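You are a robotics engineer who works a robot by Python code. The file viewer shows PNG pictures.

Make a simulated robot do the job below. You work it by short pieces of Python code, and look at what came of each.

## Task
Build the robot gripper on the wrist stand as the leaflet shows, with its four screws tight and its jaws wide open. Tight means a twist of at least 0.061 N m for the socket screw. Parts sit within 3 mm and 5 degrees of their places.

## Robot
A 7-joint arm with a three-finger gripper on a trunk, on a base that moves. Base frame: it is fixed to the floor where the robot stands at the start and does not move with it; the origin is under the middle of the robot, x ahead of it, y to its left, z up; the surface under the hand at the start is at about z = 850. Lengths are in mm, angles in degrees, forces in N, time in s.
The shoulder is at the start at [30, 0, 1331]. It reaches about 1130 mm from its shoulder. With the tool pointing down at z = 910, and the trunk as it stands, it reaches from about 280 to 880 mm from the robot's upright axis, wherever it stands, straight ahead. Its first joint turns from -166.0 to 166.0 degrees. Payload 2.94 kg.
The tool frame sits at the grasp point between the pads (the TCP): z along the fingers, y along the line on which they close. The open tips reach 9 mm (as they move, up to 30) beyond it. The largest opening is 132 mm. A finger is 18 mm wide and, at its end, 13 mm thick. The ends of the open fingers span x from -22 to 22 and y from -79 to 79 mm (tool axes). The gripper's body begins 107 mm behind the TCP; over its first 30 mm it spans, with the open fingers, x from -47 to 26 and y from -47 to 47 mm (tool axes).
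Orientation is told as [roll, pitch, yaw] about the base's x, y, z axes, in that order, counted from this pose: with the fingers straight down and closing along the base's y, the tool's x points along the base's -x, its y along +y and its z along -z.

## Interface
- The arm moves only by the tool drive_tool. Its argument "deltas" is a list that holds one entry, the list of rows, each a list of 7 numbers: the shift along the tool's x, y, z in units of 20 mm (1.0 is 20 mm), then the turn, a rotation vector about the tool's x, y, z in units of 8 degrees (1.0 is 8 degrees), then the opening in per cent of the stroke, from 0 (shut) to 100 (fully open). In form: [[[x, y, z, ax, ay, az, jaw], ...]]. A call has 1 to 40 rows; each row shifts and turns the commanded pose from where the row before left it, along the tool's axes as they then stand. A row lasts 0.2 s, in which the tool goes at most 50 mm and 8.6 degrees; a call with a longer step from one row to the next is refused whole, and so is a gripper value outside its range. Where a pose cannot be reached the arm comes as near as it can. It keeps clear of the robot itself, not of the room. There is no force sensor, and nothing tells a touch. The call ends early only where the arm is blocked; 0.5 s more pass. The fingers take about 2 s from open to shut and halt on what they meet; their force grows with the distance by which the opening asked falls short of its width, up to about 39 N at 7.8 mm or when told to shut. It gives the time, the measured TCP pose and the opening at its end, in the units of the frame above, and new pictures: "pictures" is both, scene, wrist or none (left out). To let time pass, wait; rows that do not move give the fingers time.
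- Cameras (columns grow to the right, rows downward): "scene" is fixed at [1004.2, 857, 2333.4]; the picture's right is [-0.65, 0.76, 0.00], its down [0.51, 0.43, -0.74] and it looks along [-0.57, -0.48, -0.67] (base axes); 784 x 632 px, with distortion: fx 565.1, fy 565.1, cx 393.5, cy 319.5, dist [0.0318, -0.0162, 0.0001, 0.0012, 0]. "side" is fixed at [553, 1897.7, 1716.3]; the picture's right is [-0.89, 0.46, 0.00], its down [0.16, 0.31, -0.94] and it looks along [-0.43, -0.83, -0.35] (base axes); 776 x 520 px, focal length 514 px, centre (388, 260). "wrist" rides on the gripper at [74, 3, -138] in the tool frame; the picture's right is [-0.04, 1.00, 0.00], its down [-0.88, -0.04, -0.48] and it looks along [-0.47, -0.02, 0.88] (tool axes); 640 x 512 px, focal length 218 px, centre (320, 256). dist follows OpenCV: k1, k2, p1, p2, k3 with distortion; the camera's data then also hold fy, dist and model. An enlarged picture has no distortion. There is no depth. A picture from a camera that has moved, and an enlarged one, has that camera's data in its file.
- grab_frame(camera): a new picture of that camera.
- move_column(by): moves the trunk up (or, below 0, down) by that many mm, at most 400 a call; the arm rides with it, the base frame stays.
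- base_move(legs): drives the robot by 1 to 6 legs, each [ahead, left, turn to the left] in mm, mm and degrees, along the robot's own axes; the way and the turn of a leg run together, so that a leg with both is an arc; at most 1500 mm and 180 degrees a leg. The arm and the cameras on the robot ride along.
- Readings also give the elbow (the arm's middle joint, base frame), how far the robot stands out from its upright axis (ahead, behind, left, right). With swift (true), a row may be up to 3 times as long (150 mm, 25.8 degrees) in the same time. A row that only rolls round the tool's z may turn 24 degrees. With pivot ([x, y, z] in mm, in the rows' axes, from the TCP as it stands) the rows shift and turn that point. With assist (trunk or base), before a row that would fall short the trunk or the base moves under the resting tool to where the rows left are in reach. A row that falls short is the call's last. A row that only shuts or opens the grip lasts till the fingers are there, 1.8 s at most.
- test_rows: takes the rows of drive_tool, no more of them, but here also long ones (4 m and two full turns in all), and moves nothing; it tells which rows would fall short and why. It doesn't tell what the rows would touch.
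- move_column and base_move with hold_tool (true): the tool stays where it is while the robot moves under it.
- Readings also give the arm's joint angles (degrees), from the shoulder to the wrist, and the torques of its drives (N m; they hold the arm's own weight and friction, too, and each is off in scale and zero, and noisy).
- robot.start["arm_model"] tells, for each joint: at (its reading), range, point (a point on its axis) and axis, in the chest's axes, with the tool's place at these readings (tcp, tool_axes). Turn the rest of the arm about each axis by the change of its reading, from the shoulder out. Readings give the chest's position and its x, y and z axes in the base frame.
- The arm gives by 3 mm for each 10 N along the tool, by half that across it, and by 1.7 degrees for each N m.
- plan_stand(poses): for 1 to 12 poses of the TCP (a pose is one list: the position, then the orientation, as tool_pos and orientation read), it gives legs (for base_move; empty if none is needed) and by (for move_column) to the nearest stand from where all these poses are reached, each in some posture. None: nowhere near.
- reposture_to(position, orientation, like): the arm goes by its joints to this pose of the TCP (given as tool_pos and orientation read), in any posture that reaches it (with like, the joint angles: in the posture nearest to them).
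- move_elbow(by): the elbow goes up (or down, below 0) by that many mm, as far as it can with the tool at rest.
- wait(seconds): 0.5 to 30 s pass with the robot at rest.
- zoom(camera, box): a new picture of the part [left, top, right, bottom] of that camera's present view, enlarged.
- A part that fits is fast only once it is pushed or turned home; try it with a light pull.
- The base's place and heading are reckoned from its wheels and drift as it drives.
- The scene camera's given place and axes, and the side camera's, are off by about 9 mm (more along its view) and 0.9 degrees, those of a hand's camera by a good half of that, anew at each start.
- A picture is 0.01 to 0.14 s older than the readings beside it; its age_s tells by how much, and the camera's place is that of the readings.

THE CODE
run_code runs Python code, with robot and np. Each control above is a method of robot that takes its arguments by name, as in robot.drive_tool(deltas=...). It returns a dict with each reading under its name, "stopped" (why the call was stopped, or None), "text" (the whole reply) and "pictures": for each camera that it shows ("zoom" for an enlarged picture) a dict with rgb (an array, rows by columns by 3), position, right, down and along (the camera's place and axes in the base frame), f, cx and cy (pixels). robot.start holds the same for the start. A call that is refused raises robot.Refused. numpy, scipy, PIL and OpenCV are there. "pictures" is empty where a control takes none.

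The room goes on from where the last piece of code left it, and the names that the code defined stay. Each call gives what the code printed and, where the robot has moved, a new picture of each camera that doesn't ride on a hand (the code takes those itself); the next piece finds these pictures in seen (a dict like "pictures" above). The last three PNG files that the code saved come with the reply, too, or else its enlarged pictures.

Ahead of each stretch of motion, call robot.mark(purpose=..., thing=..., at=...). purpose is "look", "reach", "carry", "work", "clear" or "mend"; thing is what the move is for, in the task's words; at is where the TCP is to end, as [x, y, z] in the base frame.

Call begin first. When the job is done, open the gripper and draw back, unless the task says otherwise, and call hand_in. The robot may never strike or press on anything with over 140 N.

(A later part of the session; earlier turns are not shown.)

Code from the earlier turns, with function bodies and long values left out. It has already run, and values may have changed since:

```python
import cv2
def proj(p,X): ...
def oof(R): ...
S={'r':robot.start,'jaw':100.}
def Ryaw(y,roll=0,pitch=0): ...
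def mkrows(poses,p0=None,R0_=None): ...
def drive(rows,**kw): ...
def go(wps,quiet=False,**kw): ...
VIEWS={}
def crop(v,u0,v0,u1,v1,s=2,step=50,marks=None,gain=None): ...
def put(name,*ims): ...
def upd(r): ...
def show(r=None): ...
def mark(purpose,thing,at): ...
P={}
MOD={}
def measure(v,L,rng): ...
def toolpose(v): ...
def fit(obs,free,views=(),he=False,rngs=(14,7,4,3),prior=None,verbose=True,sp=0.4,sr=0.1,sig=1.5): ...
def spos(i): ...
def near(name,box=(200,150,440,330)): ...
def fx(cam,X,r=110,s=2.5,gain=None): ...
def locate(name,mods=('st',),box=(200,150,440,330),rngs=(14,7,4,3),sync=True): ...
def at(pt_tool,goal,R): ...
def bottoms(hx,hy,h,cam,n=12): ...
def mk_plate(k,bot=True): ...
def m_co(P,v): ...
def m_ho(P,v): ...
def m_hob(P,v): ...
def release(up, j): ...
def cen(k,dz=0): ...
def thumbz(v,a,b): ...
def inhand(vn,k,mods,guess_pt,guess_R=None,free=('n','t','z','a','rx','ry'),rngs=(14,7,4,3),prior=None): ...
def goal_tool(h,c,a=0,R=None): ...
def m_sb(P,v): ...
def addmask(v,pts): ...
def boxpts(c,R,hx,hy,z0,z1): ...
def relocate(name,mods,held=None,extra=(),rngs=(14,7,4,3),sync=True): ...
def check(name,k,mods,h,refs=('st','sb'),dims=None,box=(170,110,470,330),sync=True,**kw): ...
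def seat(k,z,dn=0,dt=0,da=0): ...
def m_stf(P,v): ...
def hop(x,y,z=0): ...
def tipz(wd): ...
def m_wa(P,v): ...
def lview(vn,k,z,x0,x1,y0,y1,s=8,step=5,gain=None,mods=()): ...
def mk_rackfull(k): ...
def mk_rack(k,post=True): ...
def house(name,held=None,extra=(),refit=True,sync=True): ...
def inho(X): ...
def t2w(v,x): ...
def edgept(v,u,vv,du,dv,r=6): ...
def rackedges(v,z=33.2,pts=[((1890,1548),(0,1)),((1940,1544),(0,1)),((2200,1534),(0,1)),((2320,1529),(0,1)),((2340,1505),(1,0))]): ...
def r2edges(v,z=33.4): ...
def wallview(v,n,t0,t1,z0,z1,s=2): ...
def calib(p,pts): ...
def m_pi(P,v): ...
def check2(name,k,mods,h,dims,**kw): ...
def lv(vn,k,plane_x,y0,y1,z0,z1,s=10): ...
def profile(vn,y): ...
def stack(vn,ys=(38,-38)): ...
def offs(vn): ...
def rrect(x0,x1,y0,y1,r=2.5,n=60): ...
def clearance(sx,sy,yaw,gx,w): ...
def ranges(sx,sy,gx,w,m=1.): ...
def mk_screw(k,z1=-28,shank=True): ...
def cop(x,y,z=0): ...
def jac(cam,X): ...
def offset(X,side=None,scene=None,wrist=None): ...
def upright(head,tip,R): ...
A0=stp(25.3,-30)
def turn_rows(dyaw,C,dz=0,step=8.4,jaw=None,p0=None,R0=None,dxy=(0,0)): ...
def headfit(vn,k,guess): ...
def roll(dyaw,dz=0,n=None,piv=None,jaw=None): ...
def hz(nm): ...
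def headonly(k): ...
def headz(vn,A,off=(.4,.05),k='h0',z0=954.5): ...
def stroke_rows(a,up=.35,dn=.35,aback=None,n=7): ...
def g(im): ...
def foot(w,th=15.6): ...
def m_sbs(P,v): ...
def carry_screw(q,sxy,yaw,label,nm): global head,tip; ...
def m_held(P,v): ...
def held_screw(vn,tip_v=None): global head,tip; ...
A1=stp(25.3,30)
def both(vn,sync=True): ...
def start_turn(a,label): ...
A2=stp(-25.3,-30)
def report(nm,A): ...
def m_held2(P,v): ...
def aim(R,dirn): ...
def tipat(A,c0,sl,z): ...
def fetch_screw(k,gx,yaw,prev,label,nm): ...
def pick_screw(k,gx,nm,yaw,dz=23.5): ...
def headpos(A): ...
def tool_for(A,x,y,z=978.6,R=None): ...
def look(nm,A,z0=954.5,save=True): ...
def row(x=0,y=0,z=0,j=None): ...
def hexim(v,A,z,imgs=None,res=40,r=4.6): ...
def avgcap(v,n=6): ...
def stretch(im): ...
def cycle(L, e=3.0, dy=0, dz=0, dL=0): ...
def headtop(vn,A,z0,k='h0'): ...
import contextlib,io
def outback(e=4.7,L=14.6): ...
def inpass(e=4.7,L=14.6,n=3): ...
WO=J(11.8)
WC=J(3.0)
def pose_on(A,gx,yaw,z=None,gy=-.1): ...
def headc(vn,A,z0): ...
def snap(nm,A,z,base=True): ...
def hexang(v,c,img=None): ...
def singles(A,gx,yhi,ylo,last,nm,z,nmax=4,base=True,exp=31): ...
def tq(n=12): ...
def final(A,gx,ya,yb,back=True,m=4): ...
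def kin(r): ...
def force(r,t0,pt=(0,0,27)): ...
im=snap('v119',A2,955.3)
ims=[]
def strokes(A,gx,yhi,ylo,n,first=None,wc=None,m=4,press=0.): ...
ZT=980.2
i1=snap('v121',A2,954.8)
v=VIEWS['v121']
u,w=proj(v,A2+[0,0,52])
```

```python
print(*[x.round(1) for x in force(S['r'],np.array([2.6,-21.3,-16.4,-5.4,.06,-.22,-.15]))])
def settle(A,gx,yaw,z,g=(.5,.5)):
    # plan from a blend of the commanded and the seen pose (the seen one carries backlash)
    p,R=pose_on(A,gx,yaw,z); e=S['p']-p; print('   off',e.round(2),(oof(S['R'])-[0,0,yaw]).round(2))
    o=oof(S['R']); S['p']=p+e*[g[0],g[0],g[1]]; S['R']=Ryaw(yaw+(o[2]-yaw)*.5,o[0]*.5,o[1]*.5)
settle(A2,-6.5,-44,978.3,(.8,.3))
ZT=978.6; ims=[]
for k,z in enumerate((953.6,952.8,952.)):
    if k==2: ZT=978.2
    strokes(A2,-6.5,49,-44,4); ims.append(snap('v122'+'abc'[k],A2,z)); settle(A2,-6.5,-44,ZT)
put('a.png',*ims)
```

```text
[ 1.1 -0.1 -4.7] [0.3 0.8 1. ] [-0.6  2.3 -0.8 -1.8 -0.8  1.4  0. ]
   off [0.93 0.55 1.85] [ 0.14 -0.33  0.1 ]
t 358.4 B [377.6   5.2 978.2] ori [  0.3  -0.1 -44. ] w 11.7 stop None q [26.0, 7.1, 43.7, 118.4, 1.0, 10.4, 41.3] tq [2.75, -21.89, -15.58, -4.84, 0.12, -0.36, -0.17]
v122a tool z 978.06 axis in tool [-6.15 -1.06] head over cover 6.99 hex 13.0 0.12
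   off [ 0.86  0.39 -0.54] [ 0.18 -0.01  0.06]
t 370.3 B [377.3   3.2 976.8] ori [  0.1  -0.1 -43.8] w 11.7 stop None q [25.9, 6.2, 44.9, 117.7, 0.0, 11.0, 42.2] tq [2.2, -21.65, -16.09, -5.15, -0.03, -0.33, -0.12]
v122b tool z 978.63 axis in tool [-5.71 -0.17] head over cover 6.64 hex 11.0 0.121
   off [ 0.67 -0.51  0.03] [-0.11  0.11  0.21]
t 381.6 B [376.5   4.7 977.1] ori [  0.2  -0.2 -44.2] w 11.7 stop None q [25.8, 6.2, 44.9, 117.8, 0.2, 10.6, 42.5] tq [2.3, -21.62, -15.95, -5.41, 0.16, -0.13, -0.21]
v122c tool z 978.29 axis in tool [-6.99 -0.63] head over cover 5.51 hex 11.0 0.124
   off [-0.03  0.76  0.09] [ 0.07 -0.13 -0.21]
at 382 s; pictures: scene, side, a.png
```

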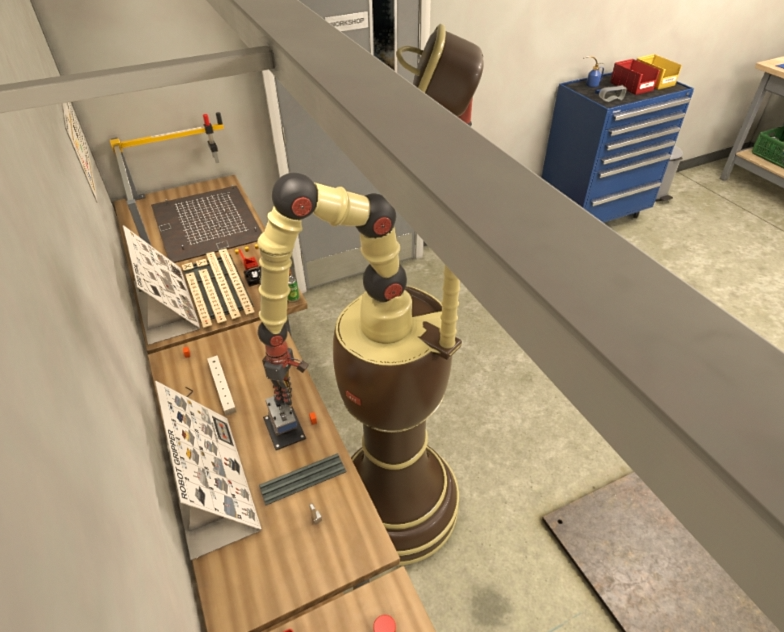

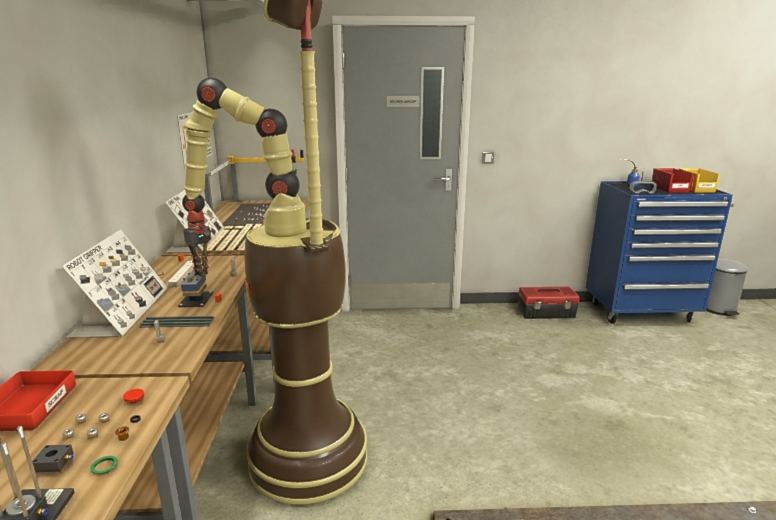

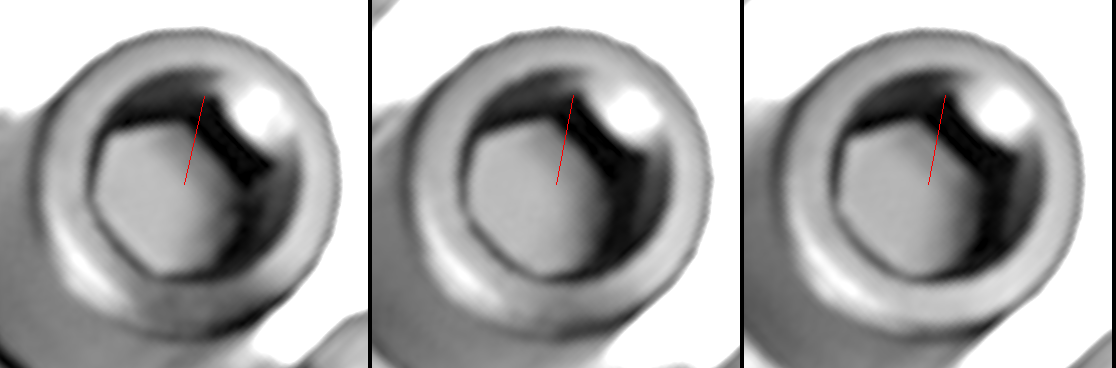

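```python
def singles(A,gx,yhi,ylo,last,nm,z,nmax=5,base=True,exp=30):
    ims=[]
    for k in range(nmax):
        strokes(A,gx,yhi,ylo,1,wc=0.); n_=nm+'abcdefg'[k]; ims.append(snap(n_,A,z,base)); settle(A,gx,ylo,ZT)
        d=(VIEWS[n_]['hex']-last)%60; last=VIEWS[n_]['hex']; print('   step',d)
        if abs(d-exp)>9: break
    return ims,last
im2,last=singles(A2,-6.5,49,-44,11,'v123',951.8)
put('a.png',ims[-1],*im2)
```

```text
t 384.9 B [377.6   3.7 976.7] ori [ -0.1  -0.1 -43.7] w 11.7 stop None q [25.7, 5.9, 45.4, 117.3, -0.3, 11.2, 42.6] tq [2.4, -22.33, -16.34, -4.86, 0.13, -0.22, -0.18]
v123a tool z 978.08 axis in tool [-6.42 -1.18] head over cover 5.36 hex 44.0 0.062
   off [ 0.81  0.79 -0.12] [-0.19 -0.09  0.26]
   step 33.0
t 388.1 B [375.8   4.4 976.2] ori [  0.2  -0.1 -43.8] w 12.4 stop None q [25.8, 6.4, 44.7, 118.0, 0.4, 10.5, 41.9] tq [2.97, -21.93, -15.96, -5.09, 0.09, -0.3, -0.13]
v123b tool z 978.37 axis in tool [-7.31  1.62] head over cover 3.56 hex 27.0 0.03
   off [-1.89 -0.97  0.17] [ 0.7   0.3  -0.29]
   step 43.0
at 388 s; pictures: scene, side, a.png
```

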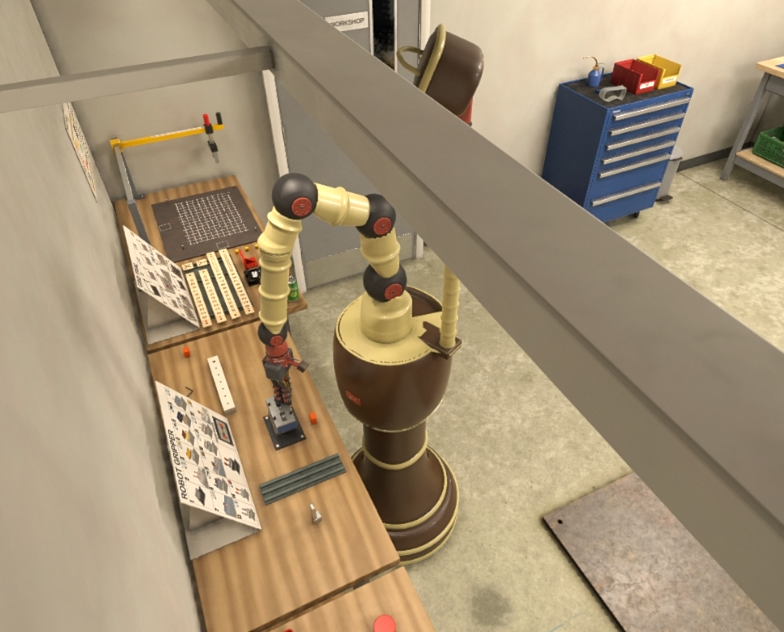

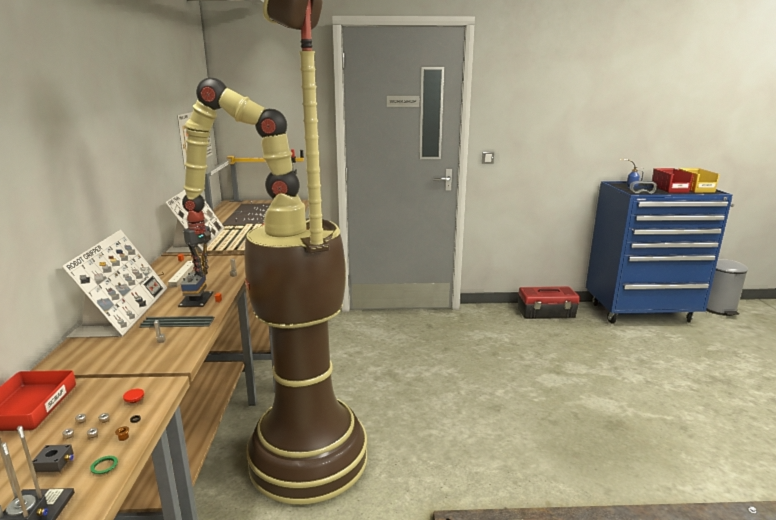

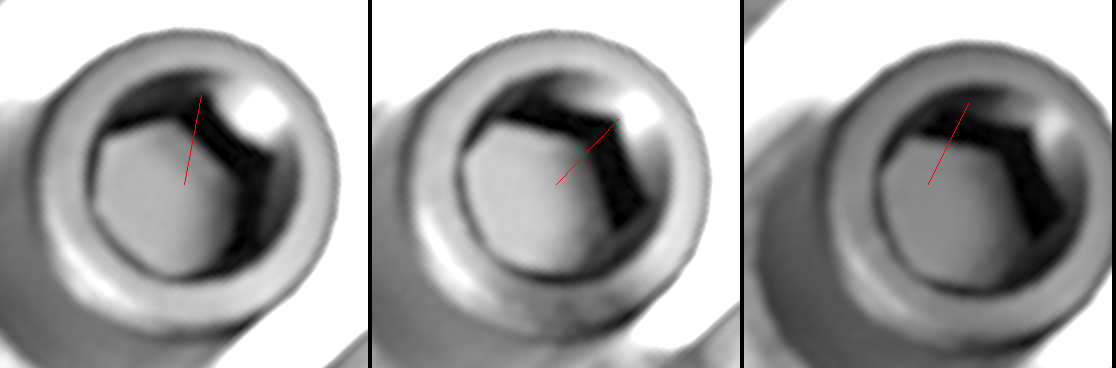

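```python
print({k:round(P[k],2) for k in ('co.n','co.t','co.a')})
P.update({'co.n':406.6,'co.t':28.85,'co.a':-.75})
def snap(nm,A,z,base=True):
    with contextlib.redirect_stdout(io.StringIO()):
        upd(S['r']); v=near(nm,(170,110,470,330)); mods=('co','sb') if base else ('co',)
        fit([(nm,m) for m in mods],[],views=[nm],rngs=(18,10,6,4,3),sp=1.5,sr=.15,sig=.7,verbose=False)
        S['p'],S['R']=toolpose(v)
        ms=[(measure(v,L,3),proj(v,L)) for m in mods for L in MOD[m](P,v)]
        e=np.concatenate([np.abs(((q-a[0])*a[1]).sum(1))[a[2]] for a,q in ms])
    q=S['R'].T@(A+[0,0,z-A[2]]-S['p'])
    with contextlib.redirect_stdout(io.StringIO()): zz=headtop(nm,A,z)
    c=headc(nm,A,z); a=avgcap(v,3); h=hexang(v,c,a); v['hex']=h[0]; v['zz']=zz
    print(nm,'fit',(e<1.2).sum(),round(np.median(e),2),'tool z %.2f'%S['p'][2],'axis in tool',q[:2],'head over cover %.2f'%(zz-946.65),'hex',h[0],round(h[1],3))
    im=stretch(hexim(v,c,z-.6,a)); b=np.radians(h[0]); cv2.line(im,(184,184),(int(184+90*np.sin(b)),int(184-90*np.cos(b))),(255,0,0),1)
    return im
i3=snap('v124',A2,951.8)
put('a.png',im2[0],i3,fx('side',A2+[0,0,52],30,6))
```

```text
{'co.n': 407.0, 'co.t': 27.67, 'co.a': -1.33}
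v124 fit 133 0.31 tool z 977.97 axis in tool [-6.78 -0.54] head over cover 5.32 hex 36.0 0.06
at 388 s; pictures: a.png
```

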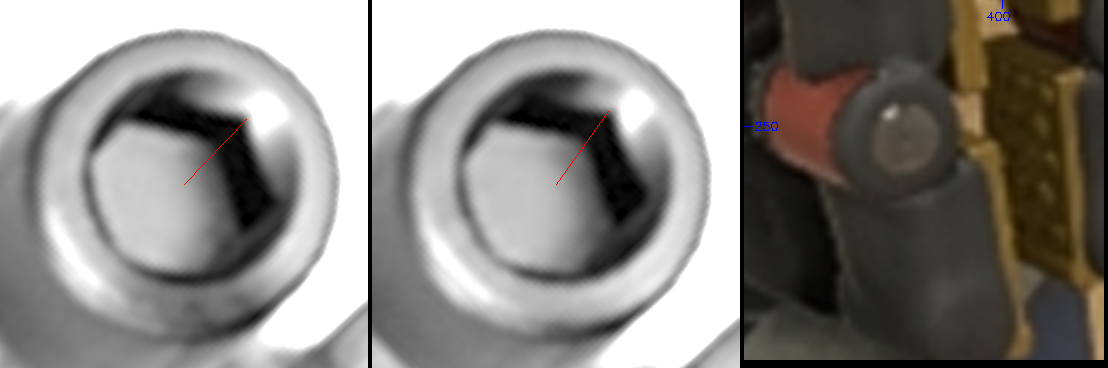

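```python
settle(A2,-6.5,-44,ZT)
strokes(A2,-6.5,-6,-41,1,wc=0.,m=3); i4=snap('v125',A2,951.8); settle(A2,-6.5,-41,ZT)
put('a.png',i3,i4)
```

```text
off [-0.06  0.42 -0.23] [ 0.32 -0.12  0.26]
t 391.1 B [377.    4.  978.6] ori [  0.2  -0.1 -41.2] w 11.3 stop None q [26.0, 6.2, 44.8, 117.9, 0.9, 10.7, 38.6] tq [2.97, -22.49, -16.21, -5.07, 0.06, -0.2, -0.17]
v125 fit 135 0.27 tool z 978.20 axis in tool [-6.22 -0.69] head over cover 5.27 hex 38.0 0.053
   off [ 0.48  0.15 -0.  ] [ 0.4  -0.05 -0.16]
at 391 s; pictures: scene, side, a.png
```

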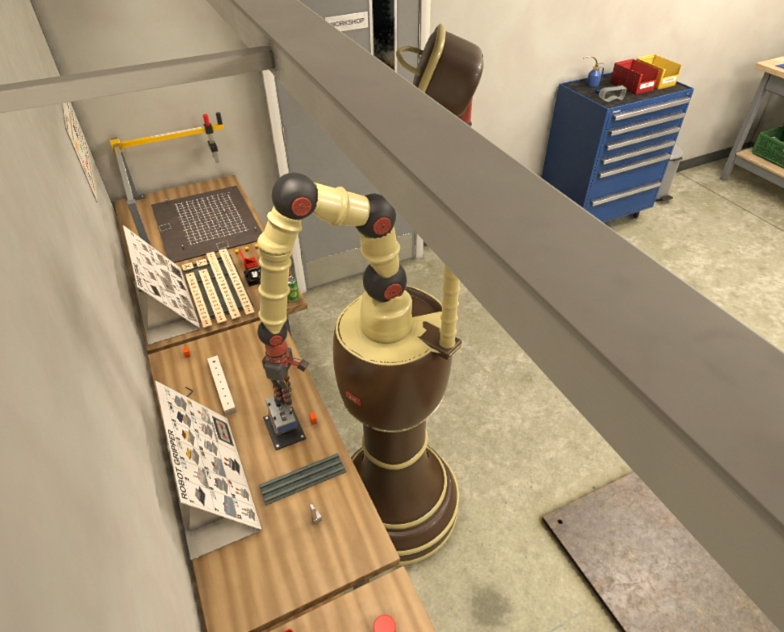

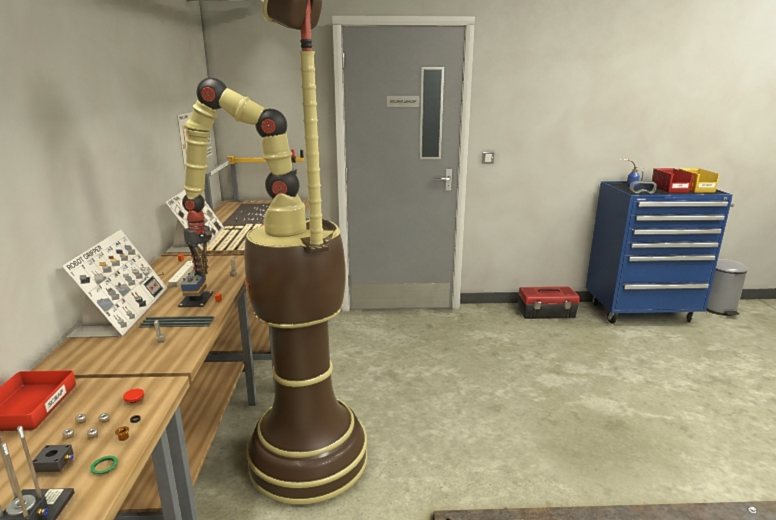

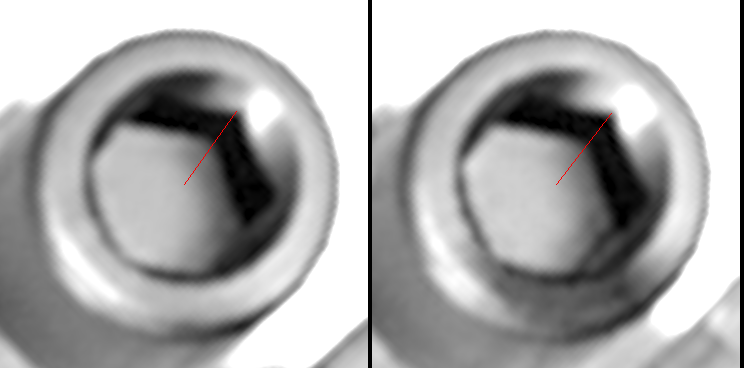

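```python
pa,Ra=S['p'].copy(),S['R'].copy()
hp,hR=pose_on(A0,6.5,8,z=988.)
mark('reach','socket screw 1',pose_on(A0,6.5,43)[0])
go([(pa+[0,0,27],Ra,14),(np.array([hp[0],hp[1],1005.]),hR,20),(hp,hR,9)],v=20,blend=7)
im=snap('v126',A0,953.9)
v=VIEWS['v126']; put('a.png',im,crop(v,1400,800,2500,1650,.7,step=100),fx('side',cop(0,0,8),70,4))
```

```text
t 394.4 B [438.3  -0.5 987.4] ori [-0.1  0.1  7.9] w 11.3 stop None q [26.1, 10.4, 41.5, 110.4, -0.3, 17.6, -9.4] tq [2.22, -25.17, -17.64, -6.36, -0.05, -0.25, -0.13]
  err [-0.2  -0.06 -0.6 ] rows 12
v126 fit 194 0.33 tool z 988.21 axis in tool [ 6.72 -0.11] head over cover 7.11 hex 48.0 0.097
at 394 s; pictures: scene, side, a.png
```

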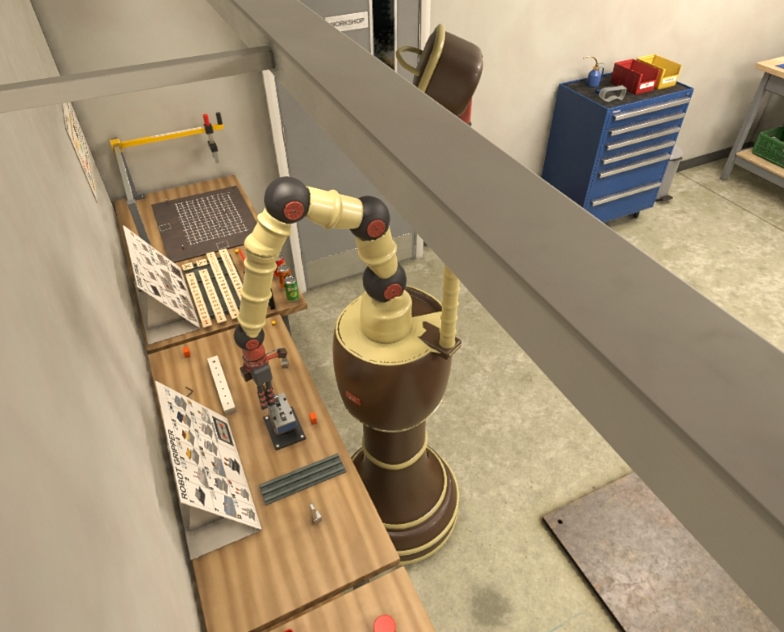

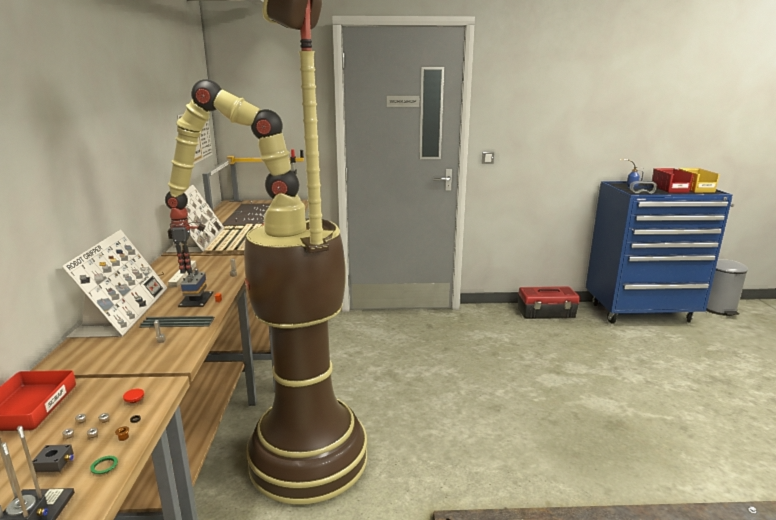

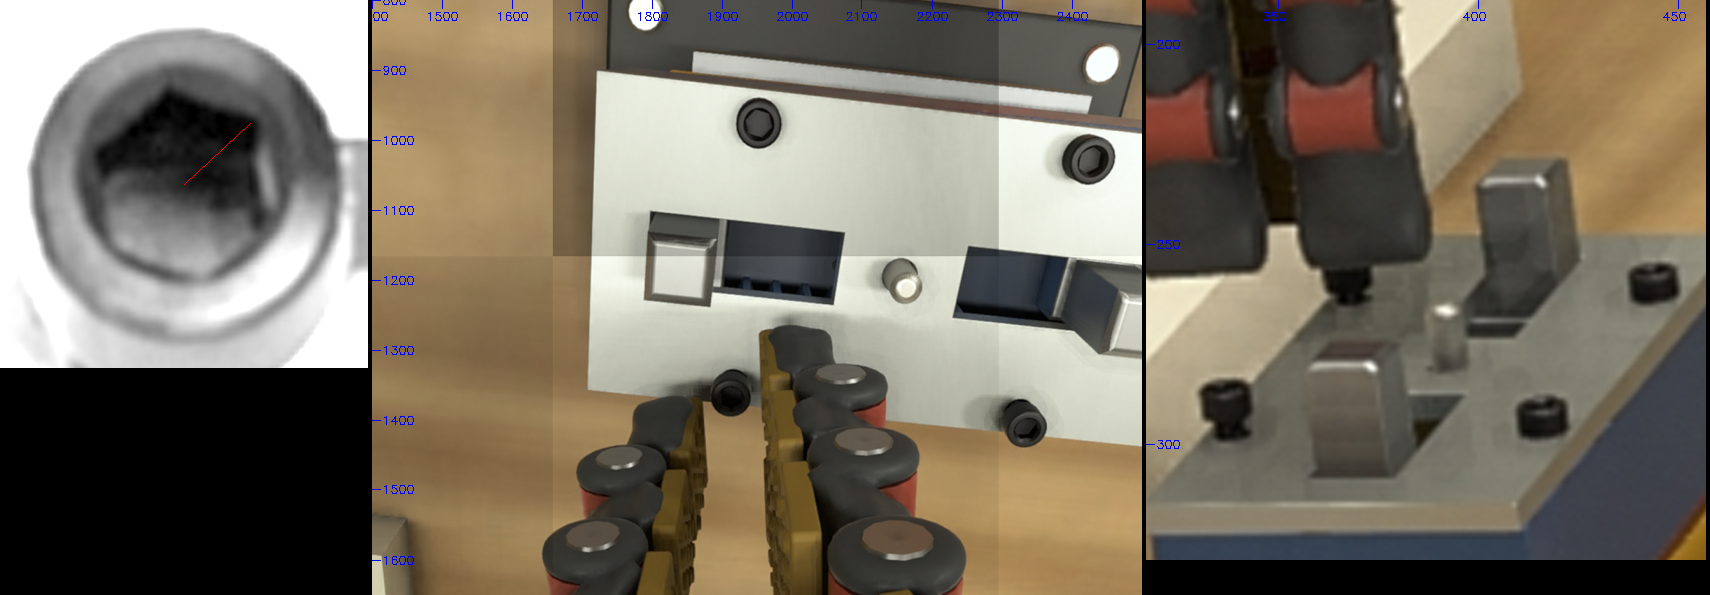

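```python
mark('work','socket screw 1',pose_on(A0,6.5,-49)[0])
ZT=978.6; ims=[im]
strokes(A0,6.5,44,-49,4,first=3); ims.append(snap('v127a',A0,952.9,False)); settle(A0,6.5,-49,ZT)
ZT=978.3
strokes(A0,6.5,44,-49,4); ims.append(snap('v127b',A0,952.1,False)); settle(A0,6.5,-49,ZT)
v=VIEWS['v127b']; put('a.png',*ims,crop(v,1650,1200,2150,1600,1,step=100))
```

```text
t 405.6 B [435.1  -4.3 977. ] ori [ -0.3  -0.2 -49. ] w 11.9 stop None q [26.7, 10.6, 44.8, 108.2, -0.8, 16.5, 47.4] tq [2.9, -24.97, -17.89, -6.24, 0.12, -0.33, -0.21]
v127a fit 92 0.72 tool z 978.41 axis in tool [4.9  0.22] head over cover 7.55 hex 46.0 0.086
   off [-1.19  1.14 -0.19] [-0.35 -0.09  0.13]
t 417.5 B [433.8  -5.2 977.2] ori [ -0.1   0.  -49.3] w 11.9 stop None q [27.0, 9.6, 46.1, 107.6, -0.1, 16.7, 46.7] tq [3.18, -24.68, -18.05, -6.66, 0.11, -0.16, -0.18]
v127b fit 92 0.66 tool z 978.31 axis in tool [4.79 1.09] head over cover 6.75 hex 47.0 0.08
   off [-1.96  0.5   0.01] [-0.12  0.11 -0.28]
at 418 s; pictures: scene, side, a.png
```

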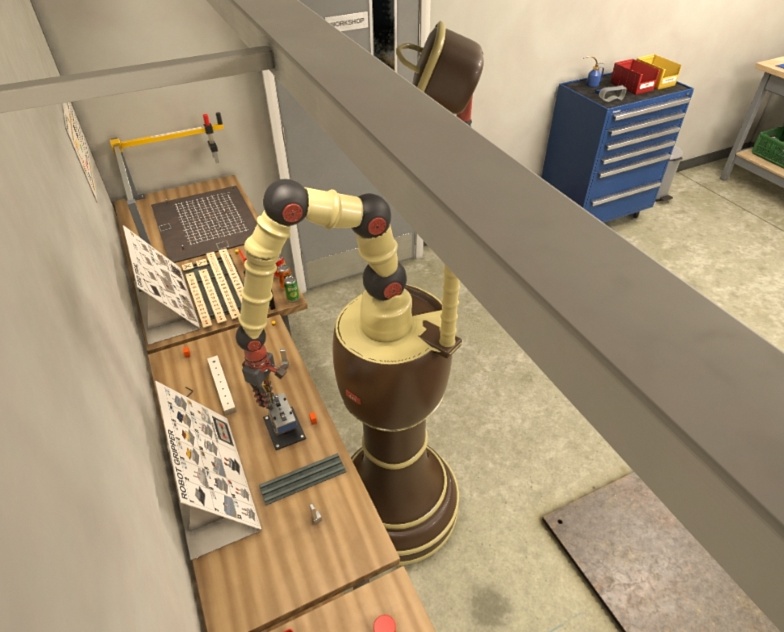

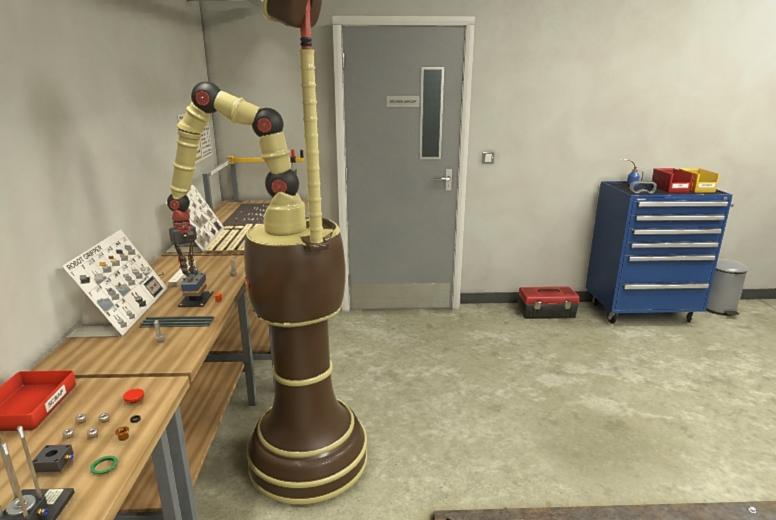

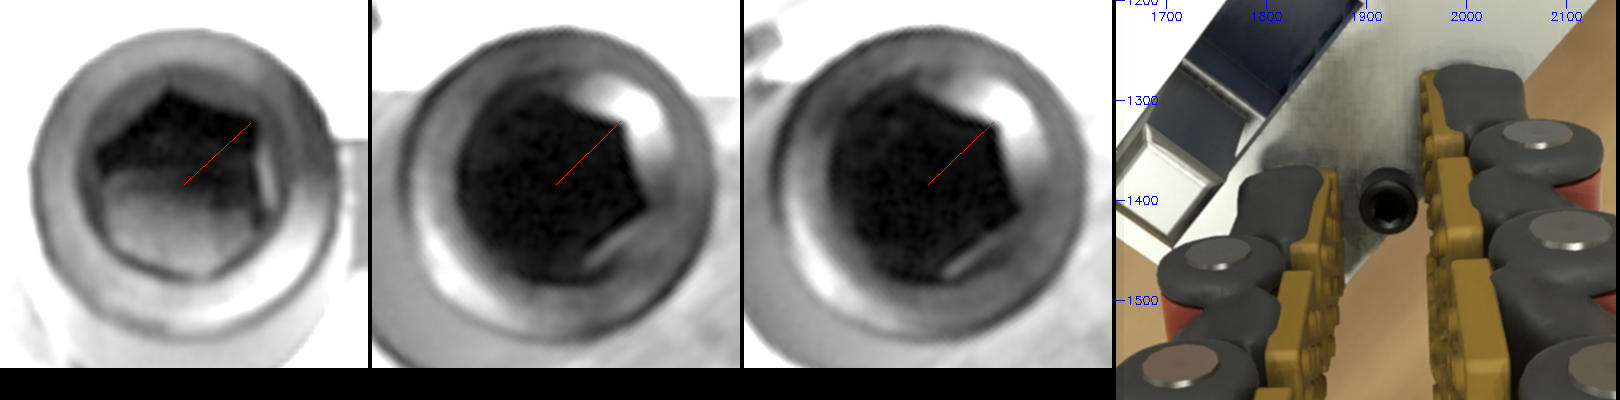

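```python
both('v126',sync=False); headtop('v126',A0,953.8)
i0=snap('v128',A0,952.1,False); settle(A0,6.5,-49,ZT,(.9,.5))
def singles(A,gx,yhi,ylo,last,nm,z,nmax=5,base=True,exp=30):
    ims=[]
    for k in range(nmax):
        strokes(A,gx,yhi,ylo,1,wc=0.); n_=nm+'abcdefg'[k]; ims.append(snap(n_,A,z,base)); settle(A,gx,ylo,ZT,(.6,.5))
        d=(VIEWS[n_]['hex']-last)%60; last=VIEWS[n_]['hex']; print('   step',d)
        if abs(d-exp)>9: break
    return ims,last
ZT=978.1
im2,last=singles(A0,6.5,44,-49,VIEWS['v128']['hex'],'v129',951.8,base=False)
put('a.png',i0,*im2)
```

```text
co.n=406.78(0.15) co.t=29.34(0.13) co.a=-0.78(0.03)
  v126 [0.02 0.08 0.04 0.67 0.72 1.08]
   v126/co:135/224,0.46 v126/sb:60/80,0.23
[array([-0.44,  0.41]), array([-0.18,  0.4 ]), array([-0.44,  0.62]), array([-0.18,  0.62])]
v126 head top over cover 7.87 side 0.08
v128 fit 94 0.73 tool z 978.32 axis in tool [4.53 0.67] head over cover 6.06 hex 48.0 0.083
   off [-1.83  0.97  0.02] [-0.12  0.1  -0.32]
t 421.0 B [437.7  -5.9 978.5] ori [ -0.3   0.  -48.9] w 12.0 stop None q [27.0, 10.2, 45.4, 107.6, -0.5, 16.8, 46.6] tq [2.19, -25.34, -17.45, -6.33, -0.06, -0.26, -0.16]
v129a fit 92 0.72 tool z 978.49 axis in tool [ 7.58 -0.69] head over cover 5.87 hex 21.0 0.078
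   off [ 1.28 -0.39  0.39] [-0.22  0.11  0.09]
   step 33.0
t 424.1 B [435.5  -5.8 977.9] ori [ -0.   -0.1 -49. ] w 12.0 stop None q [27.1, 10.0, 45.5, 108.0, 0.1, 16.3, 46.1] tq [2.08, -24.44, -17.95, -6.56, -0.08, -0.15, -0.19]
v129b fit 93 0.72 tool z 978.74 axis in tool [6.17 0.28] head over cover 5.68 hex 47.0 0.07
   off [-0.53 -0.04  0.64] [ 0.08  0.03 -0.09]
   step 26.0
t 427.2 B [436.5  -7.8 977.2] ori [  0.2   0.1 -49.1] w 12.0 stop None q [27.4, 10.1, 45.5, 107.8, 0.8, 16.3, 45.2] tq [2.15, -24.52, -17.59, -6.54, 0.0, -0.21, -0.15]
v129c fit 88 0.86 tool z 978.07 axis in tool [7.63 0.47] head over cover 5.50 hex 19.0 0.123
   off [ 0.29 -1.4  -0.03] [ 0.25  0.26 -0.09]
   step 32.0
t 430.4 B [435.4  -5.3 977. ] ori [  0.   -0.4 -49. ] w 12.0 stop None q [26.8, 9.6, 46.0, 107.8, -0.8, 16.1, 47.2] tq [2.73, -24.68, -18.04, -6.66, 0.11, -0.16, -0.18]
v129d fit 86 0.76 tool z 978.32 axis in tool [ 5.53 -0.36] head over cover 5.34 hex 45.0 0.089
   off [-0.53  1.    0.22] [ 0.01 -0.29 -0.01]
   step 26.0
t 433.8 B [436.4  -5.6 976.5] ori [ -0.3   0.  -49.2] w 12.0 stop None q [27.0, 9.9, 45.9, 107.4, -0.5, 16.7, 46.9] tq [2.6, -25.54, -17.58, -6.14, -0.01, -0.3, -0.18]
v129e fit 97 0.7 tool z 977.66 axis in tool [6.63 0.03] head over cover 5.22 hex 57.0 0.089
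   off [ 0.08 -0.18 -0.44] [-0.2   0.15 -0.13]
   step 12.0
at 434 s; pictures: scene, side
```

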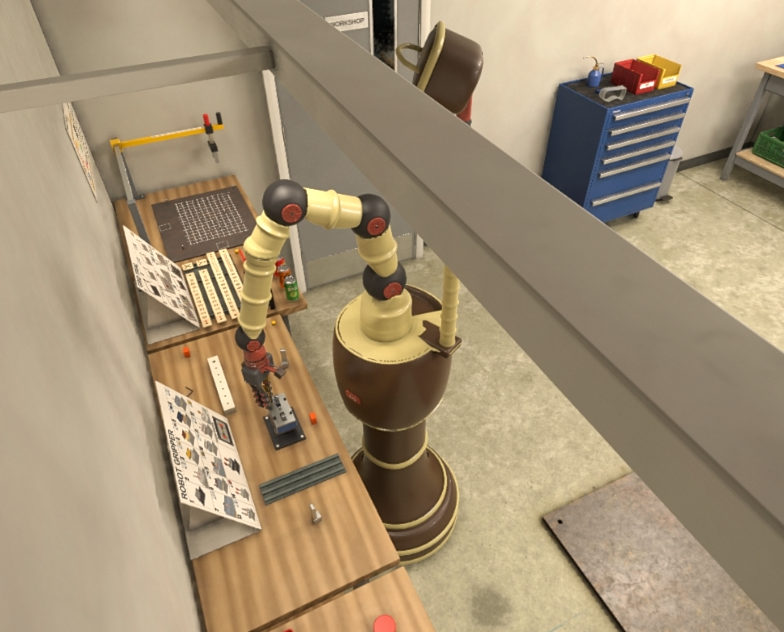

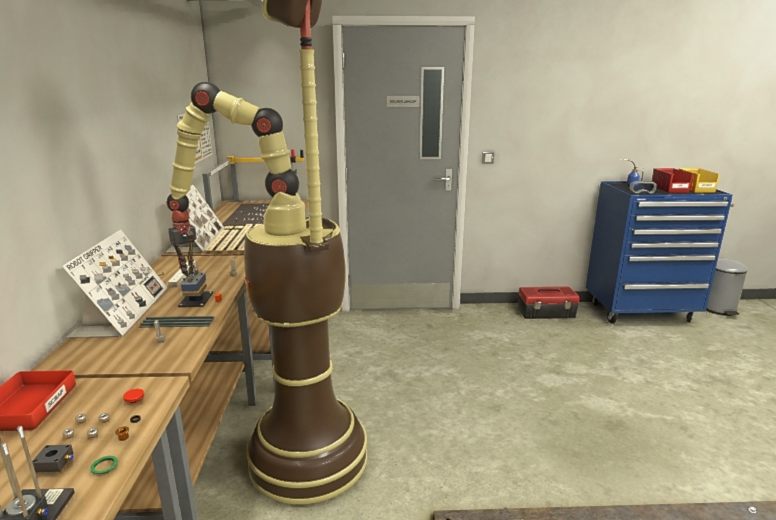

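```python
strokes(A0,6.5,-10,-45,1,wc=0.,m=3); i4=snap('v130',A0,951.8,False); settle(A0,6.5,-45,ZT)
put('b.png',im2[-2],im2[-1],i4)
```

```text
t 436.8 B [436.   -6.1 976.4] ori [  0.1  -0.1 -44.8] w 11.7 stop None q [27.1, 9.9, 45.9, 107.6, 0.3, 16.3, 41.6] tq [2.53, -25.3, -17.75, -6.24, -0.04, -0.21, -0.16]
v130 fit 100 0.77 tool z 977.47 axis in tool [ 7.06 -0.35] head over cover 5.16 hex 29.0 0.093
   off [ 0.6  -0.13 -0.63] [-0.08 -0.09  0.44]
at 437 s; pictures: scene, side, b.png
```

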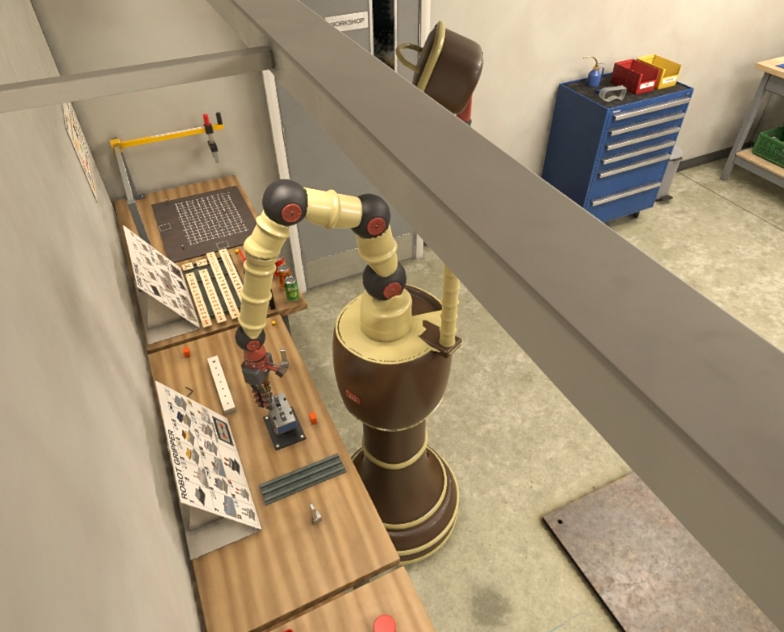

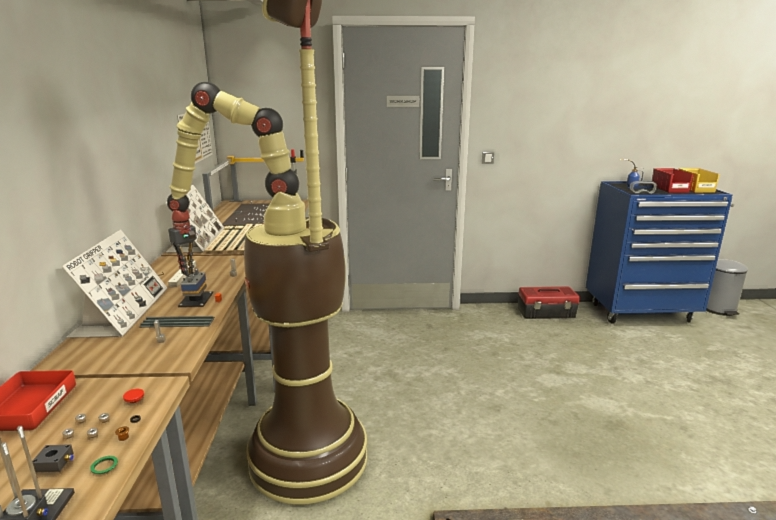

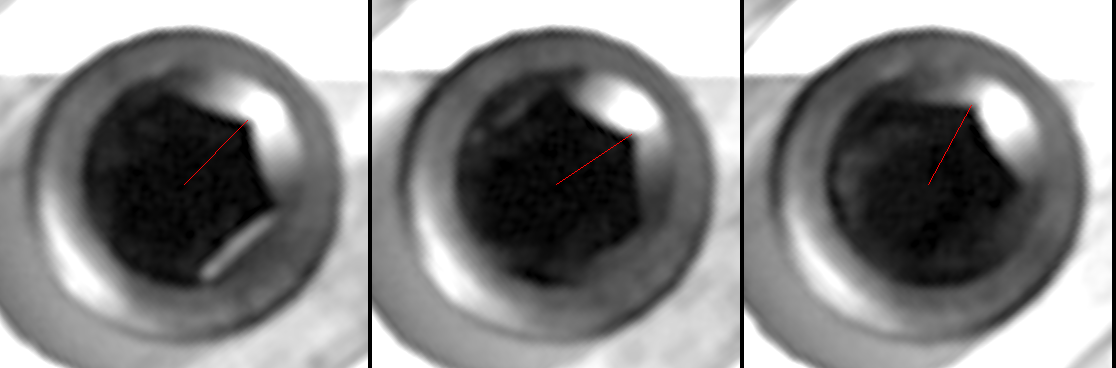

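```python
ZT=978.2
im2,last=singles(A0,6.5,44,-49,29,'v131',951.7,base=False,nmax=3)
put('a.png',i4,*im2)
```

```text
t 440.4 B [434.8  -8.1 977.3] ori [  0.1  -0.2 -49.1] w 11.3 stop None q [27.2, 9.5, 46.1, 107.7, 0.0, 16.3, 46.1] tq [2.51, -24.85, -17.8, -6.4, -0.01, -0.18, -0.11]
v131a fit 91 0.8 tool z 979.07 axis in tool [6.98 0.5 ] head over cover 4.96 hex 44.0 0.064
   off [-0.23 -0.76  0.87] [ 0.16 -0.12 -0.02]
   step 15.0
at 440 s; pictures: scene, side, a.png
```

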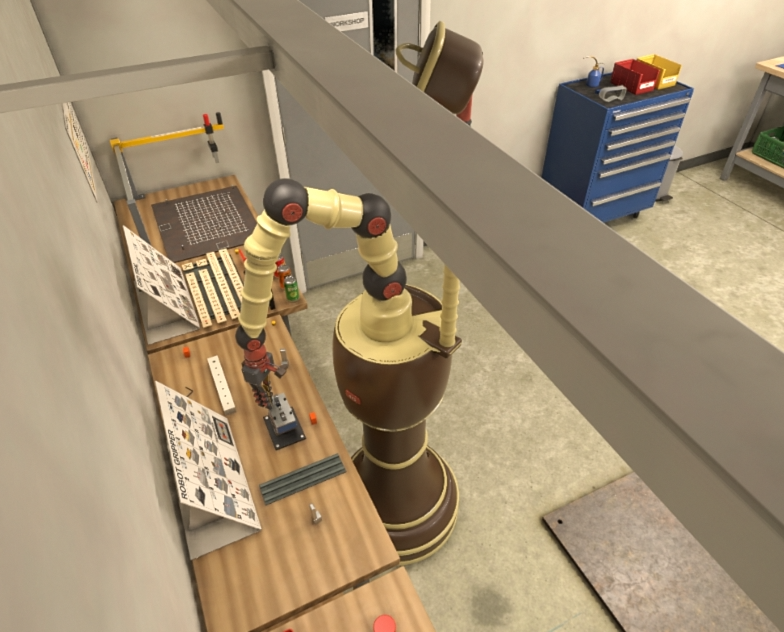

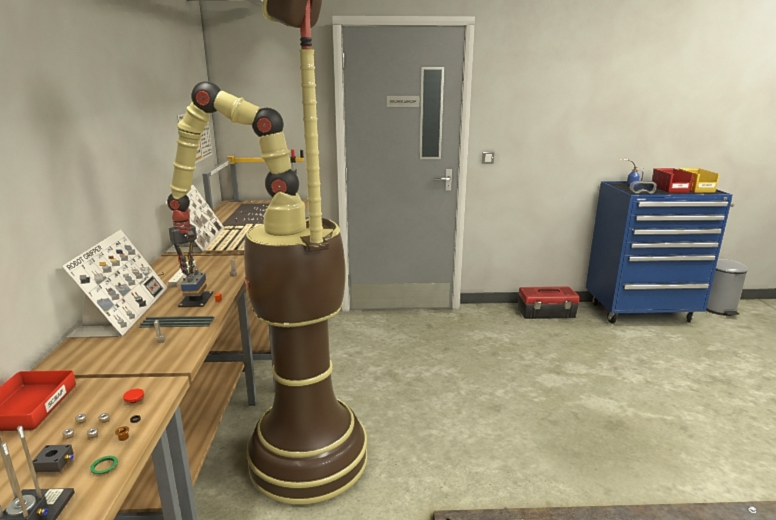

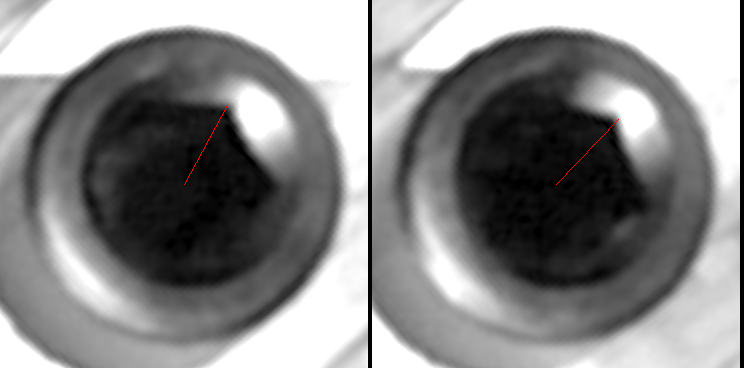

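```python
ZT=977.9
strokes(A0,6.5,-10,-45,1,wc=0.,m=3); i5=snap('v132',A0,951.7,False); settle(A0,6.5,-45,ZT)
put('b.png',im2[-1],i5)
```

```text
t 443.3 B [436.4  -5.9 976.7] ori [  0.   -0.3 -45.1] w 11.3 stop None q [26.9, 9.7, 46.3, 107.4, -0.5, 16.3, 43.0] tq [2.69, -25.02, -17.62, -6.16, -0.05, -0.33, -0.14]
v132 fit 88 0.7 tool z 977.67 axis in tool [ 6.64 -0.69] head over cover 4.95 hex 43.0 0.069
   off [ 0.39  0.34 -0.23] [ 0.12 -0.23 -0.12]
at 443 s; pictures: scene, side, b.png
```

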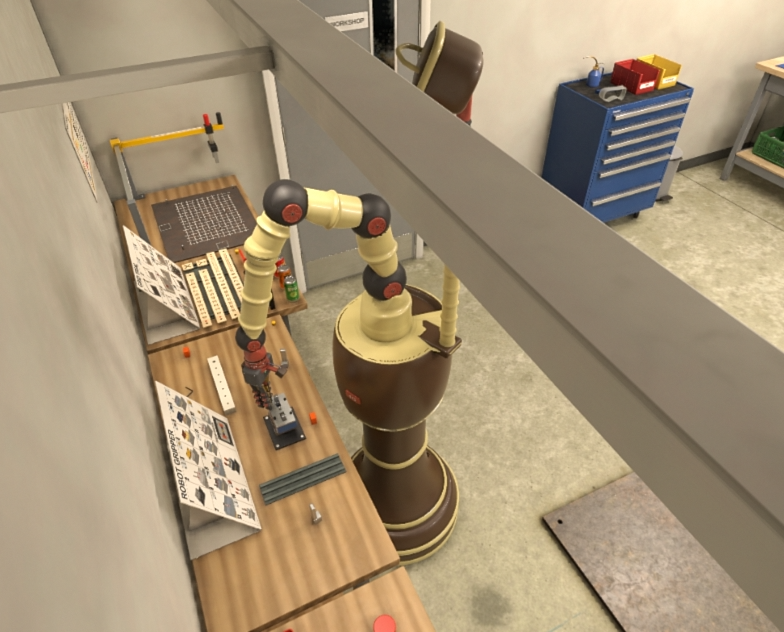

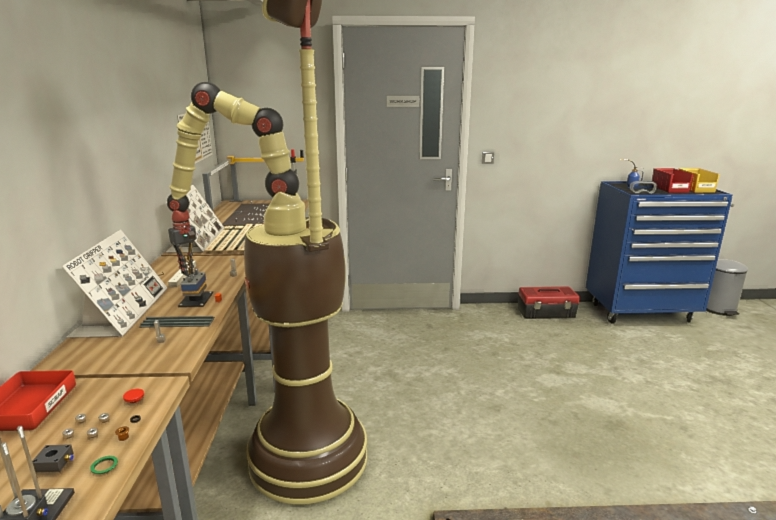

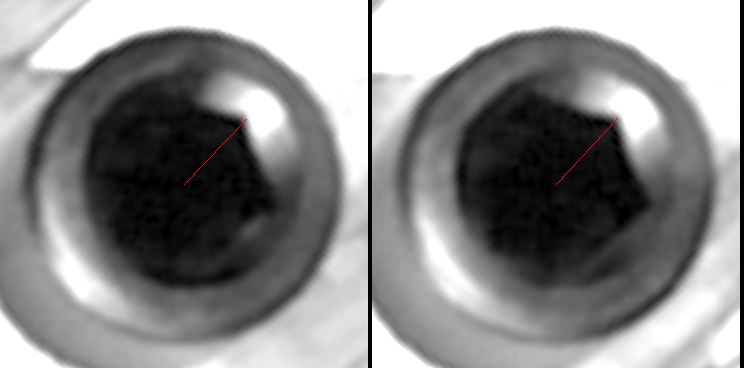

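```python
pa,Ra=S['p'].copy(),S['R'].copy()
hp,hR=pose_on(A1,6.5,-6,z=989.5)
mark('reach','socket screw 2',pose_on(A1,6.5,3)[0])
go([(pa+[0,0,13],Ra,10),(hp+[0,0,2],hR,22),(hp,hR,8)],v=22,blend=6)
im=snap('v133',A1,955.); headtop('v133',A1,955.)
v=VIEWS['v133']; put('a.png',im,crop(v,1400,800,2500,1650,.7,step=100),fx('side',cop(0,0,8),70,4))
```

```text
t 445.6 B [438.4  58.9 989.1] ori [-0.4  0.  -5.9] w 11.3 stop None q [17.8, 8.9, 45.2, 107.6, -0.7, 18.2, 13.0] tq [3.06, -25.33, -17.93, -6.53, 0.08, -0.22, -0.17]
  err [-0.75  0.91 -0.4 ] rows 9
v133 fit 181 0.3 tool z 989.26 axis in tool [ 5.87 -1.19] head over cover 8.69 hex 14.0 0.066
v133 head top over cover 8.69 side 0.07
at 446 s; pictures: scene, side, a.png
```

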